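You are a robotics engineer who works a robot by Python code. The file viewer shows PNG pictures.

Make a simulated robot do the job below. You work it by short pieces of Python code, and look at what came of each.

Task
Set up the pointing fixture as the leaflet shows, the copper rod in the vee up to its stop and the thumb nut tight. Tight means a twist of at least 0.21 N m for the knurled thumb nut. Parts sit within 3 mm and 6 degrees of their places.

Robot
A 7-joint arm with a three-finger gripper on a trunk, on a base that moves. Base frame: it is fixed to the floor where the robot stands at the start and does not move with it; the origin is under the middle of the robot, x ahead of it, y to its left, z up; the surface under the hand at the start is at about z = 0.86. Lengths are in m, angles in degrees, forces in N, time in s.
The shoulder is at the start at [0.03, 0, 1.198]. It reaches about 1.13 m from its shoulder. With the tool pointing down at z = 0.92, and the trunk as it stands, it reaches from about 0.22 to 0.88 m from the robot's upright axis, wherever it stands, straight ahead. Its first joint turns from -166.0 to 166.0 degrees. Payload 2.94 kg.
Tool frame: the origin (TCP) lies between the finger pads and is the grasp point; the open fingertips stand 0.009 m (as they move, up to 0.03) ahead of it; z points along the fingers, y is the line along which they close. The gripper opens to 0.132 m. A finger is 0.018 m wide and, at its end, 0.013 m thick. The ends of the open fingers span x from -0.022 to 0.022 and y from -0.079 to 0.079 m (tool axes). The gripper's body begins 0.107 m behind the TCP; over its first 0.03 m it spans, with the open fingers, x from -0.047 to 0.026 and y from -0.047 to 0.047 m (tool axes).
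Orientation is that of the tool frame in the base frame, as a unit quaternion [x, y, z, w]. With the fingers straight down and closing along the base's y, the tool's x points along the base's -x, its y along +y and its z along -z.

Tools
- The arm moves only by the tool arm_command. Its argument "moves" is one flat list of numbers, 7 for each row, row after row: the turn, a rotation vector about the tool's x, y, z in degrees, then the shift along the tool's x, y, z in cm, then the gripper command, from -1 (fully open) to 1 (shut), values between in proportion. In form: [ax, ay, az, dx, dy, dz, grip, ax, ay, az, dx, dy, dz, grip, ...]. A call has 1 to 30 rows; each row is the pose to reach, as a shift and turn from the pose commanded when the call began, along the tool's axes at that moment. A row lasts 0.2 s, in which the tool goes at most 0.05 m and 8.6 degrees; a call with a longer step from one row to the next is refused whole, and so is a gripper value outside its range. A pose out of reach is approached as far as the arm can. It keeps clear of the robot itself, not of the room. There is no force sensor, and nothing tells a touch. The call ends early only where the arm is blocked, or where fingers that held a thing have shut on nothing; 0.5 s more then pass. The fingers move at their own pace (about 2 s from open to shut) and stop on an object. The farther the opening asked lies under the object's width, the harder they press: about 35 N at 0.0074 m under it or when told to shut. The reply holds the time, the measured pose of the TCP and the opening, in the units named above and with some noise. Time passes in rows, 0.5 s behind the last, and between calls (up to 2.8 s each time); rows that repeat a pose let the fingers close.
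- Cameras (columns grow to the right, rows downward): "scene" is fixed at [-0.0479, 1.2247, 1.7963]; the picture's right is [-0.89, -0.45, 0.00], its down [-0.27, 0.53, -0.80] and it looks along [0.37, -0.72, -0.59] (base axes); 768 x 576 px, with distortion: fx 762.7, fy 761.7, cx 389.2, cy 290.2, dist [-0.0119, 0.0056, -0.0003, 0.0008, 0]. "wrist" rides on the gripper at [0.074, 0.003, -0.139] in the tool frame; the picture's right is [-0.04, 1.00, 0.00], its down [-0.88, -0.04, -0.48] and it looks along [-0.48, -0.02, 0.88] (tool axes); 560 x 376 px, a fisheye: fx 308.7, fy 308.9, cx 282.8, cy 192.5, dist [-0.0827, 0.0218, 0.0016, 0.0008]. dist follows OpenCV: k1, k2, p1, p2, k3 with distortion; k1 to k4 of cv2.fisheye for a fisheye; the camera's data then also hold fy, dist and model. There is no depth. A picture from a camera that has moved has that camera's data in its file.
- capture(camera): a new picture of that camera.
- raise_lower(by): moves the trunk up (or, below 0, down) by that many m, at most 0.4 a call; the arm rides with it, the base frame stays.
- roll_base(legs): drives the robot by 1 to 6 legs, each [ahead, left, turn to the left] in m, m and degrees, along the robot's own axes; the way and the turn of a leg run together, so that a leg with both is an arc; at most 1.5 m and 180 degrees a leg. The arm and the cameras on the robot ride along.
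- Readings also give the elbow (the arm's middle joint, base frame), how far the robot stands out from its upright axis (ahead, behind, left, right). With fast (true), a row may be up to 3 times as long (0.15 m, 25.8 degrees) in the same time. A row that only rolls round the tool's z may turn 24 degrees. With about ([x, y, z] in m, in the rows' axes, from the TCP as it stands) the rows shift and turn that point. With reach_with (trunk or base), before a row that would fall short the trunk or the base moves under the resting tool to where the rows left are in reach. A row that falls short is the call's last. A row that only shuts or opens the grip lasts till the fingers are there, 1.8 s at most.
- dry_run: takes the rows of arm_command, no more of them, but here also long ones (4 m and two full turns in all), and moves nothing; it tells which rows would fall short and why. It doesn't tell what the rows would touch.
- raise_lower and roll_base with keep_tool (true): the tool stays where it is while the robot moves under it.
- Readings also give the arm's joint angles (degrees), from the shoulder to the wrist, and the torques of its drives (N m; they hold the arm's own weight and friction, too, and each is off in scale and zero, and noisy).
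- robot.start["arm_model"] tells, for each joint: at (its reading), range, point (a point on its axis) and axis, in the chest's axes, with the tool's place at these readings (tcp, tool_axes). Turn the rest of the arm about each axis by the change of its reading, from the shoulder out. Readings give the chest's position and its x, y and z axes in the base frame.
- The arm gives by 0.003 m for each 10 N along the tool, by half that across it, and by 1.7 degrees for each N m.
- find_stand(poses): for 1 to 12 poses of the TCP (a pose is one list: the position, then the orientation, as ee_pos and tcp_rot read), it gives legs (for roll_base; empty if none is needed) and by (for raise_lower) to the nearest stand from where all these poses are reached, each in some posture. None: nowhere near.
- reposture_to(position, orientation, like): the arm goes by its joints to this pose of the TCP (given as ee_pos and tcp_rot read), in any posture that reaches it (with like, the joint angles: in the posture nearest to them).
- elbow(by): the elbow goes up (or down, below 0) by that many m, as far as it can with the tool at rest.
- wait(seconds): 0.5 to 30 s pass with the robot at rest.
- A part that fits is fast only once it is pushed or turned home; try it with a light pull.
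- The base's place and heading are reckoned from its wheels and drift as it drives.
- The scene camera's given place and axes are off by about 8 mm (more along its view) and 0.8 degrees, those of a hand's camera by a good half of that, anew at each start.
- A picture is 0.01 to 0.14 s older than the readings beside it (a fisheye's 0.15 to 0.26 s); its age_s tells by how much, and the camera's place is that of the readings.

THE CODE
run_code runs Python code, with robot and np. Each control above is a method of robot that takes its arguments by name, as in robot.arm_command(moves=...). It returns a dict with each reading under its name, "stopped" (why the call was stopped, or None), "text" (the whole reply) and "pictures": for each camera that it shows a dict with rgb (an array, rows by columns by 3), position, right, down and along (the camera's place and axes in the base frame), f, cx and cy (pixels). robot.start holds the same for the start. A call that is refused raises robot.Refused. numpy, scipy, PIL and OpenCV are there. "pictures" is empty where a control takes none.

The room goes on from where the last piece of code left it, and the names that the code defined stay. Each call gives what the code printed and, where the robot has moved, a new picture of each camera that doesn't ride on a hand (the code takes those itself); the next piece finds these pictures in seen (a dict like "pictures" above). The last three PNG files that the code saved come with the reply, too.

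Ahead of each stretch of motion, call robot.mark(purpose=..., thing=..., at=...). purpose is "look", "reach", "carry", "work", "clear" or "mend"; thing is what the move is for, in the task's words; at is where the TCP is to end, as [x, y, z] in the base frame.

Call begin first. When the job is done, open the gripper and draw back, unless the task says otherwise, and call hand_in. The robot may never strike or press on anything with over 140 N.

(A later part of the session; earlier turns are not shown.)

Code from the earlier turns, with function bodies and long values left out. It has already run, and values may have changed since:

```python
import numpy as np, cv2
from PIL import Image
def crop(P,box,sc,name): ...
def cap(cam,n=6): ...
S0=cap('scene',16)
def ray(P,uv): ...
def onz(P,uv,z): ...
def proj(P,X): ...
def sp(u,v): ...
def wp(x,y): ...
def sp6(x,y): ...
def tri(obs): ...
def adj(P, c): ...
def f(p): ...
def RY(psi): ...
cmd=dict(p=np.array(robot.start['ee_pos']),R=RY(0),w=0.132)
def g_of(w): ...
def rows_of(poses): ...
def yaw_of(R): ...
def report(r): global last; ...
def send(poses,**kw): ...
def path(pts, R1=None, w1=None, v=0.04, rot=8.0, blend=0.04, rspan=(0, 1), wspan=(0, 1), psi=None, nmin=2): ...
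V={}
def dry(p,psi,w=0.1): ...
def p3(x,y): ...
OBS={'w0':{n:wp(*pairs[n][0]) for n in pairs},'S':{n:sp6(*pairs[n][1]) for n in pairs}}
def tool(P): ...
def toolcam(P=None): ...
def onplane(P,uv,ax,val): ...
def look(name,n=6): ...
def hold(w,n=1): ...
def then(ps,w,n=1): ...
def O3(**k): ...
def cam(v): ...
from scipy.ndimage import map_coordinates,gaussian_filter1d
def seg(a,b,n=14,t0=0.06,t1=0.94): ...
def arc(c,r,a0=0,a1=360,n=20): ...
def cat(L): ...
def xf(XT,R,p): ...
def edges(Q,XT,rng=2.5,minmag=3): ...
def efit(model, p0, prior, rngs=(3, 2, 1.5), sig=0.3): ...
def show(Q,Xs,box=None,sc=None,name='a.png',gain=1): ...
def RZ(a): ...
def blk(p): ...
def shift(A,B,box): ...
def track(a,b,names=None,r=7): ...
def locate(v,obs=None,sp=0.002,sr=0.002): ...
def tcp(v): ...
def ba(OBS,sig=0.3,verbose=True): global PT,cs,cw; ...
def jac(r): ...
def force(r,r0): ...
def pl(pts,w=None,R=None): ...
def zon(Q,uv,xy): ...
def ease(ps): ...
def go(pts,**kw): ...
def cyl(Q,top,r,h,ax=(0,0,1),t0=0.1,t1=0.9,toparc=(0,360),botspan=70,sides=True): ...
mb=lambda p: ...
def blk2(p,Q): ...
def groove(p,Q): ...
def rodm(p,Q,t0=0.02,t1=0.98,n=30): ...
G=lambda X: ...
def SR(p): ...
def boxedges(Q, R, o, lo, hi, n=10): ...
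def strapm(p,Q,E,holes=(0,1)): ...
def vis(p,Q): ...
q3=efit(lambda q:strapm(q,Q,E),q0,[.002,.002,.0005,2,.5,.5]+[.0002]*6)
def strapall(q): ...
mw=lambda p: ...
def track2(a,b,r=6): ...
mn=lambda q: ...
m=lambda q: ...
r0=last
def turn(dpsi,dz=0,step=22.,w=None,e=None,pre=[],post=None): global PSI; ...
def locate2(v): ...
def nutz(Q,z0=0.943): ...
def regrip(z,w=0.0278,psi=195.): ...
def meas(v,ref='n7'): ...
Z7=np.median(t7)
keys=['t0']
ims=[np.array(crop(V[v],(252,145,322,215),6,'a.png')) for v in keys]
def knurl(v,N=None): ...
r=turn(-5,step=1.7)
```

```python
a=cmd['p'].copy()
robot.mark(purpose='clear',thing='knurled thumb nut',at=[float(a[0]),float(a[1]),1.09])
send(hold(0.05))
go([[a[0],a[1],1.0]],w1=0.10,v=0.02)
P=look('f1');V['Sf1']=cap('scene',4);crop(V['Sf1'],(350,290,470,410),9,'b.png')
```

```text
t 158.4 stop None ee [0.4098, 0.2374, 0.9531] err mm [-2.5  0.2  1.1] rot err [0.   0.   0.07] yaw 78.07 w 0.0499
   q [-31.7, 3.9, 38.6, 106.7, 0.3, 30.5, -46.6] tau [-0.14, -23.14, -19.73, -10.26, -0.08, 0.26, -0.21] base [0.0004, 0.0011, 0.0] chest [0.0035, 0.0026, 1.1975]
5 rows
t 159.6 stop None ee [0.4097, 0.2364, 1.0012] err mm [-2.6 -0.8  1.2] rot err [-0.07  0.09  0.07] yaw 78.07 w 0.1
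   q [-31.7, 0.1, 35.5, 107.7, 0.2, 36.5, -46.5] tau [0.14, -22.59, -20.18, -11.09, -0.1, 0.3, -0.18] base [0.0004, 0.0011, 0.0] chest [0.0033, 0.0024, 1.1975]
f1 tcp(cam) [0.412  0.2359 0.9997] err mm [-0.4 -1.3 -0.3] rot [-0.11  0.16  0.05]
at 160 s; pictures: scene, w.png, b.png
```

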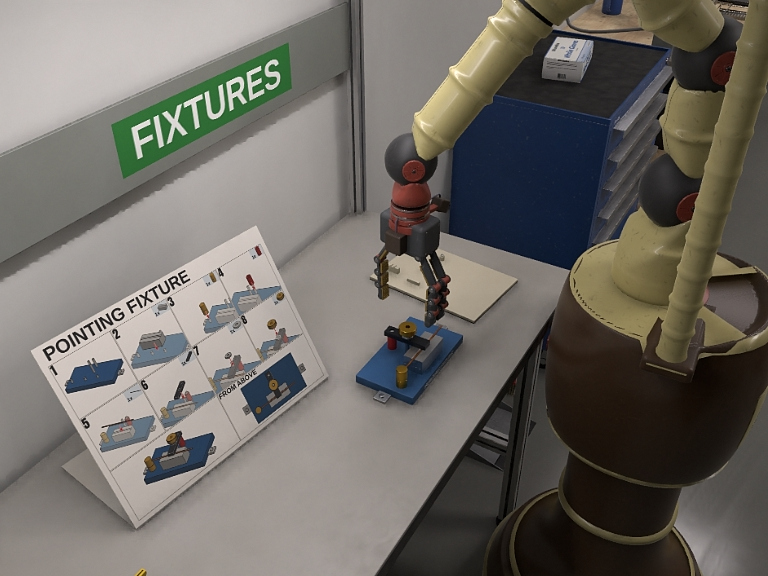

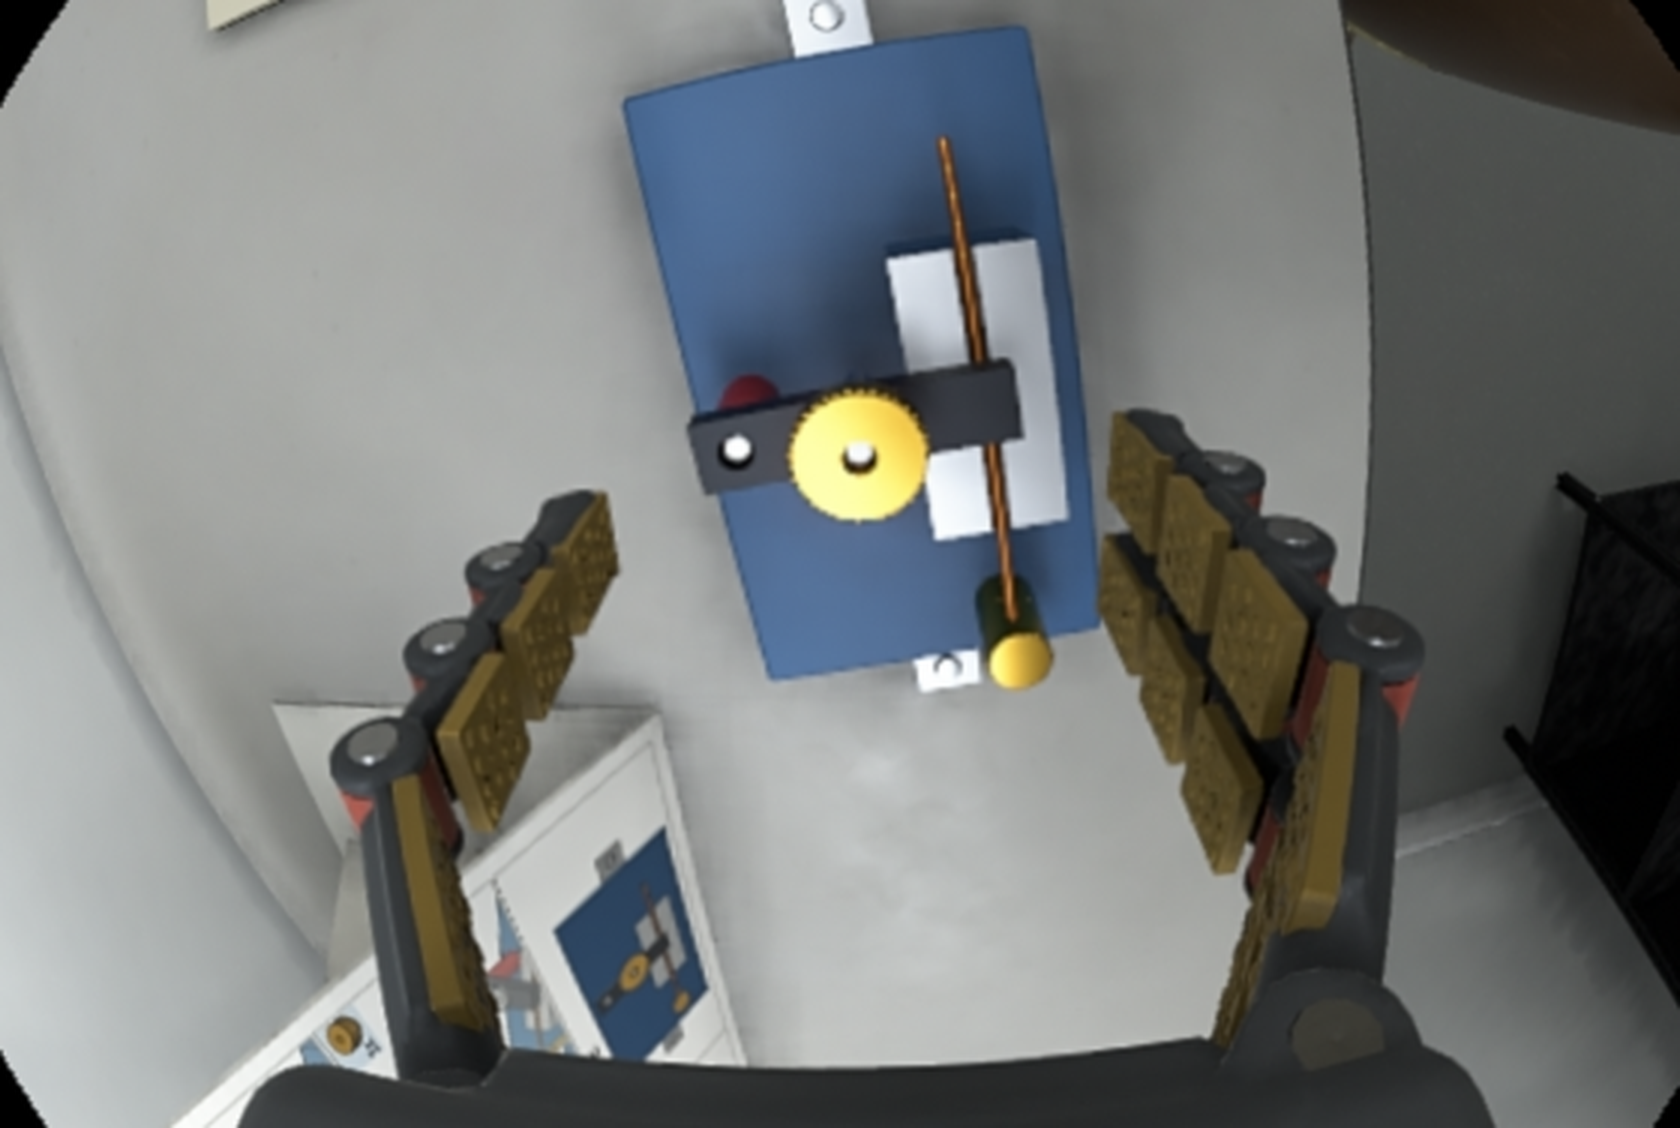

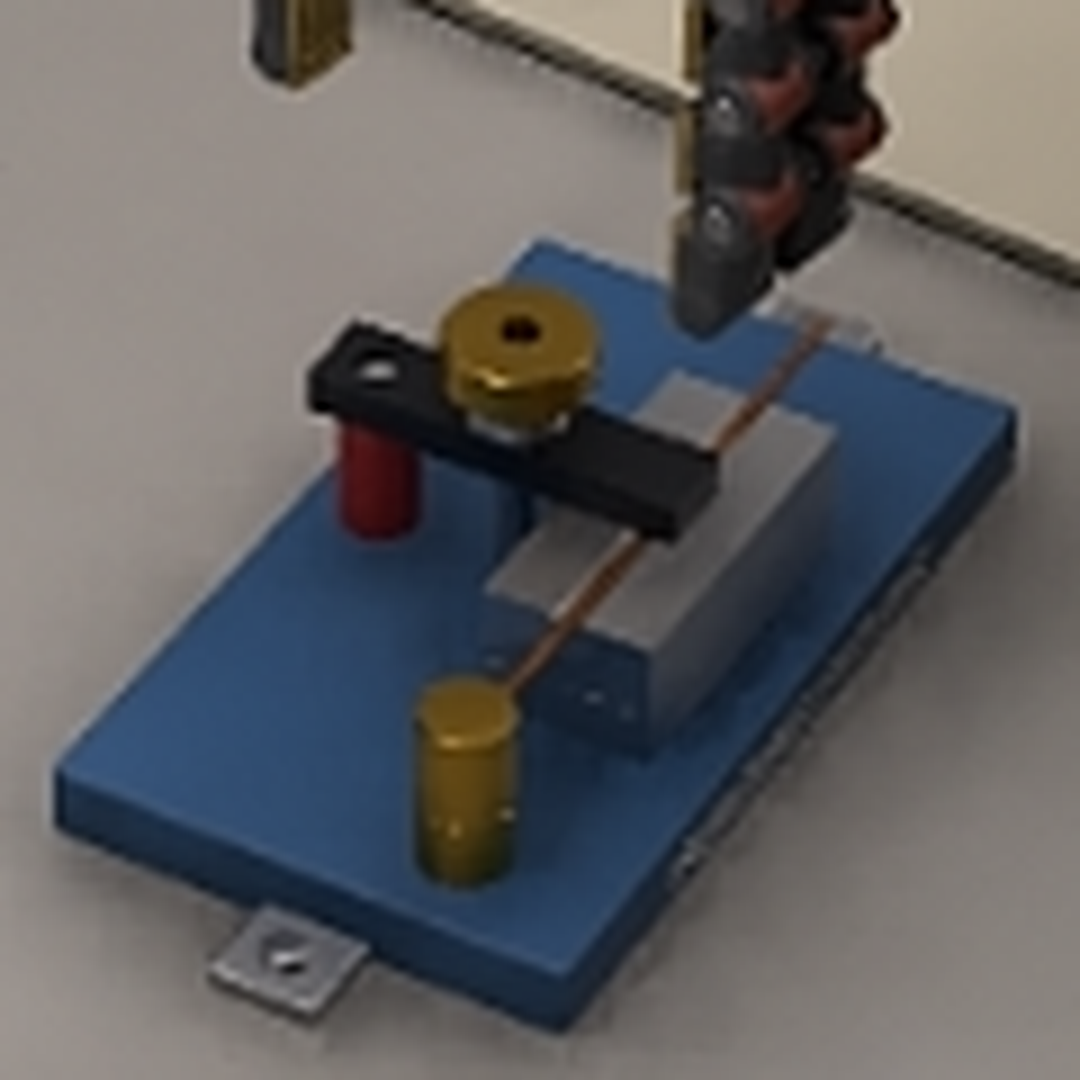

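```python
OBS['f1']=O3(pFm=(623,102),pNm=(1027,28),pFp=(769,680),bolt1=(827,16),bolt2=(947,669),heel=(737,448))
locate('f1');Q=cam('f1')
print('rod ends',G(onz(Q,[p3(943,137),p3(1013,619)],0.9046)),'stop',G(onz(Q,p3(1021,660),0.9125)))
print('before clamping',G(onz(cam('s3'),p3(551,297),0.9046)))
q0=np.r_[0.4122,0.2382,0.916,-3.6,0,0,q3[6:]];E=vis(q0,Q);qf=efit(lambda q:strapm(q,Q,E,holes=(1,)),q0,[.002,.002,.002,2,2,.5]+[.0001]*6)
a=cmd['p'].copy()
send(path([[a[0],a[1],1.10]],w1=0.132,v=0.035))
Sf=cap('scene',6)
k=S0['rgb'].mean()/Sf['rgb'].mean()
Image.fromarray(np.clip(np.abs(Sf['rgb']-S0['rgb'])*3,0,255).astype(np.uint8)).resize((1152,864)).save('a.png')
```

```text
f1 tcp [0.4118 0.2355 0.9993] vs cmd mm [-0.57 -1.67 -0.7 ] rot [0.03 0.13 0.17] res 1.206274493524404
rod ends [[-0.0004 -0.0702 -0.0008]
 [-0.0007  0.0705 -0.0008]] stop [-0.0011  0.0802  0.0071]
before clamping [ 0.0001 -0.0698 -0.0008]
fit [ 0.4118  0.2382  0.9166 -3.2213 -0.8287 -0.0683  0.0416  0.043   0.0197
  0.0098  0.0045  0.0319] sd [0.0002 0.0002 0.0005 0.4144 1.2045 0.4733 0.0001 0.0001 0.0001 0.0001
 0.0001 0.0001] med res px 0.12 n 55
t 160.9 stop None ee [0.4123, 0.2381, 1.1028] err mm [-0.   0.9  2.8] rot err [-0.02 -0.16  0.07] yaw 78.07 w 0.132
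   q [-31.7, -5.8, 29.1, 107.3, 0.1, 49.2, -46.5] tau [-1.14, -20.11, -20.11, -12.85, -0.15, 0.36, -0.17] base [0.0004, 0.0011, 0.0] chest [0.0032, 0.0027, 1.1965]
at 161 s; pictures: scene, a.png
```

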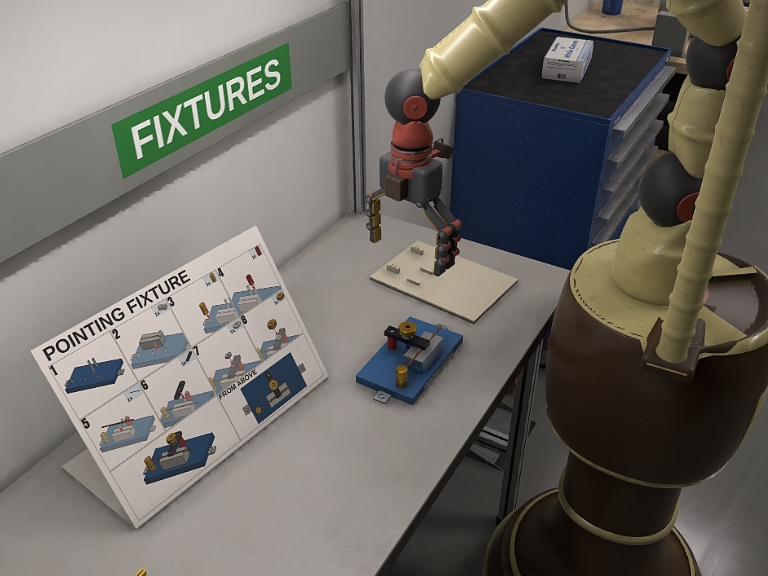

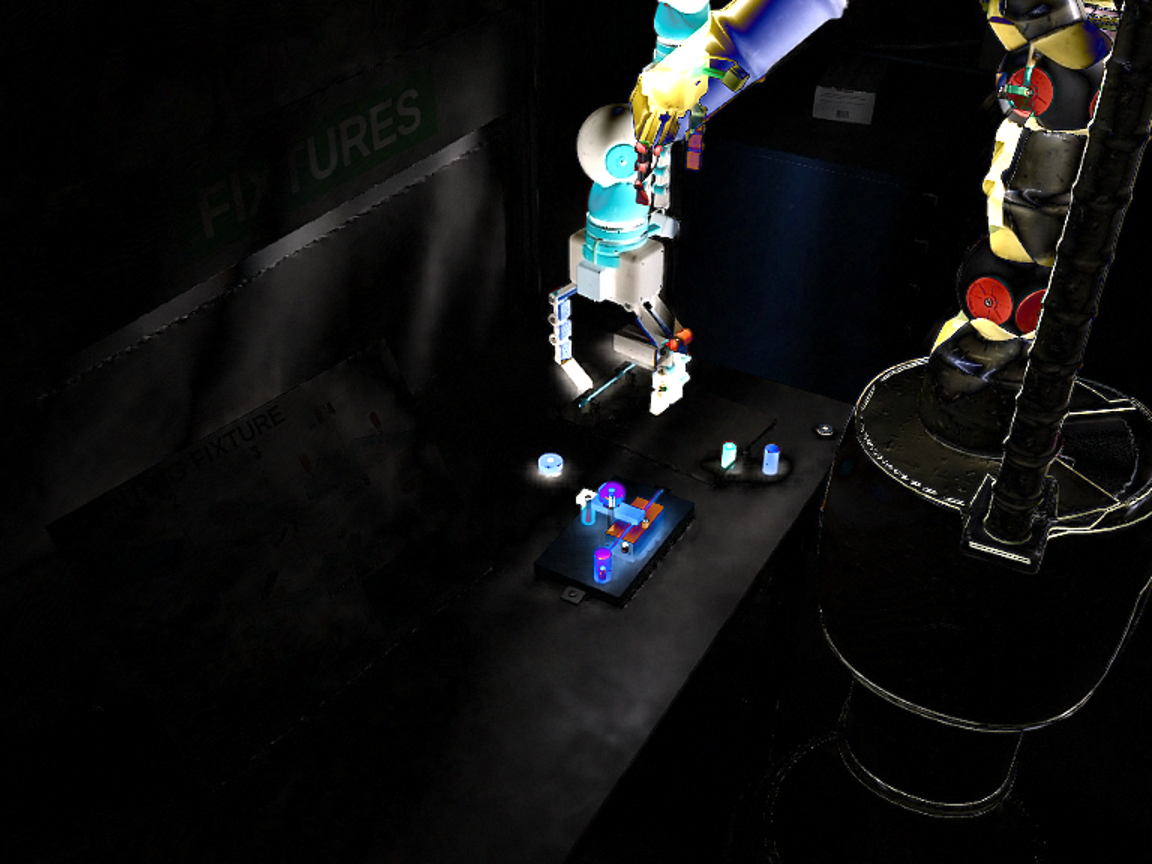

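Request:
hand_in()

```text
Handed in.
```

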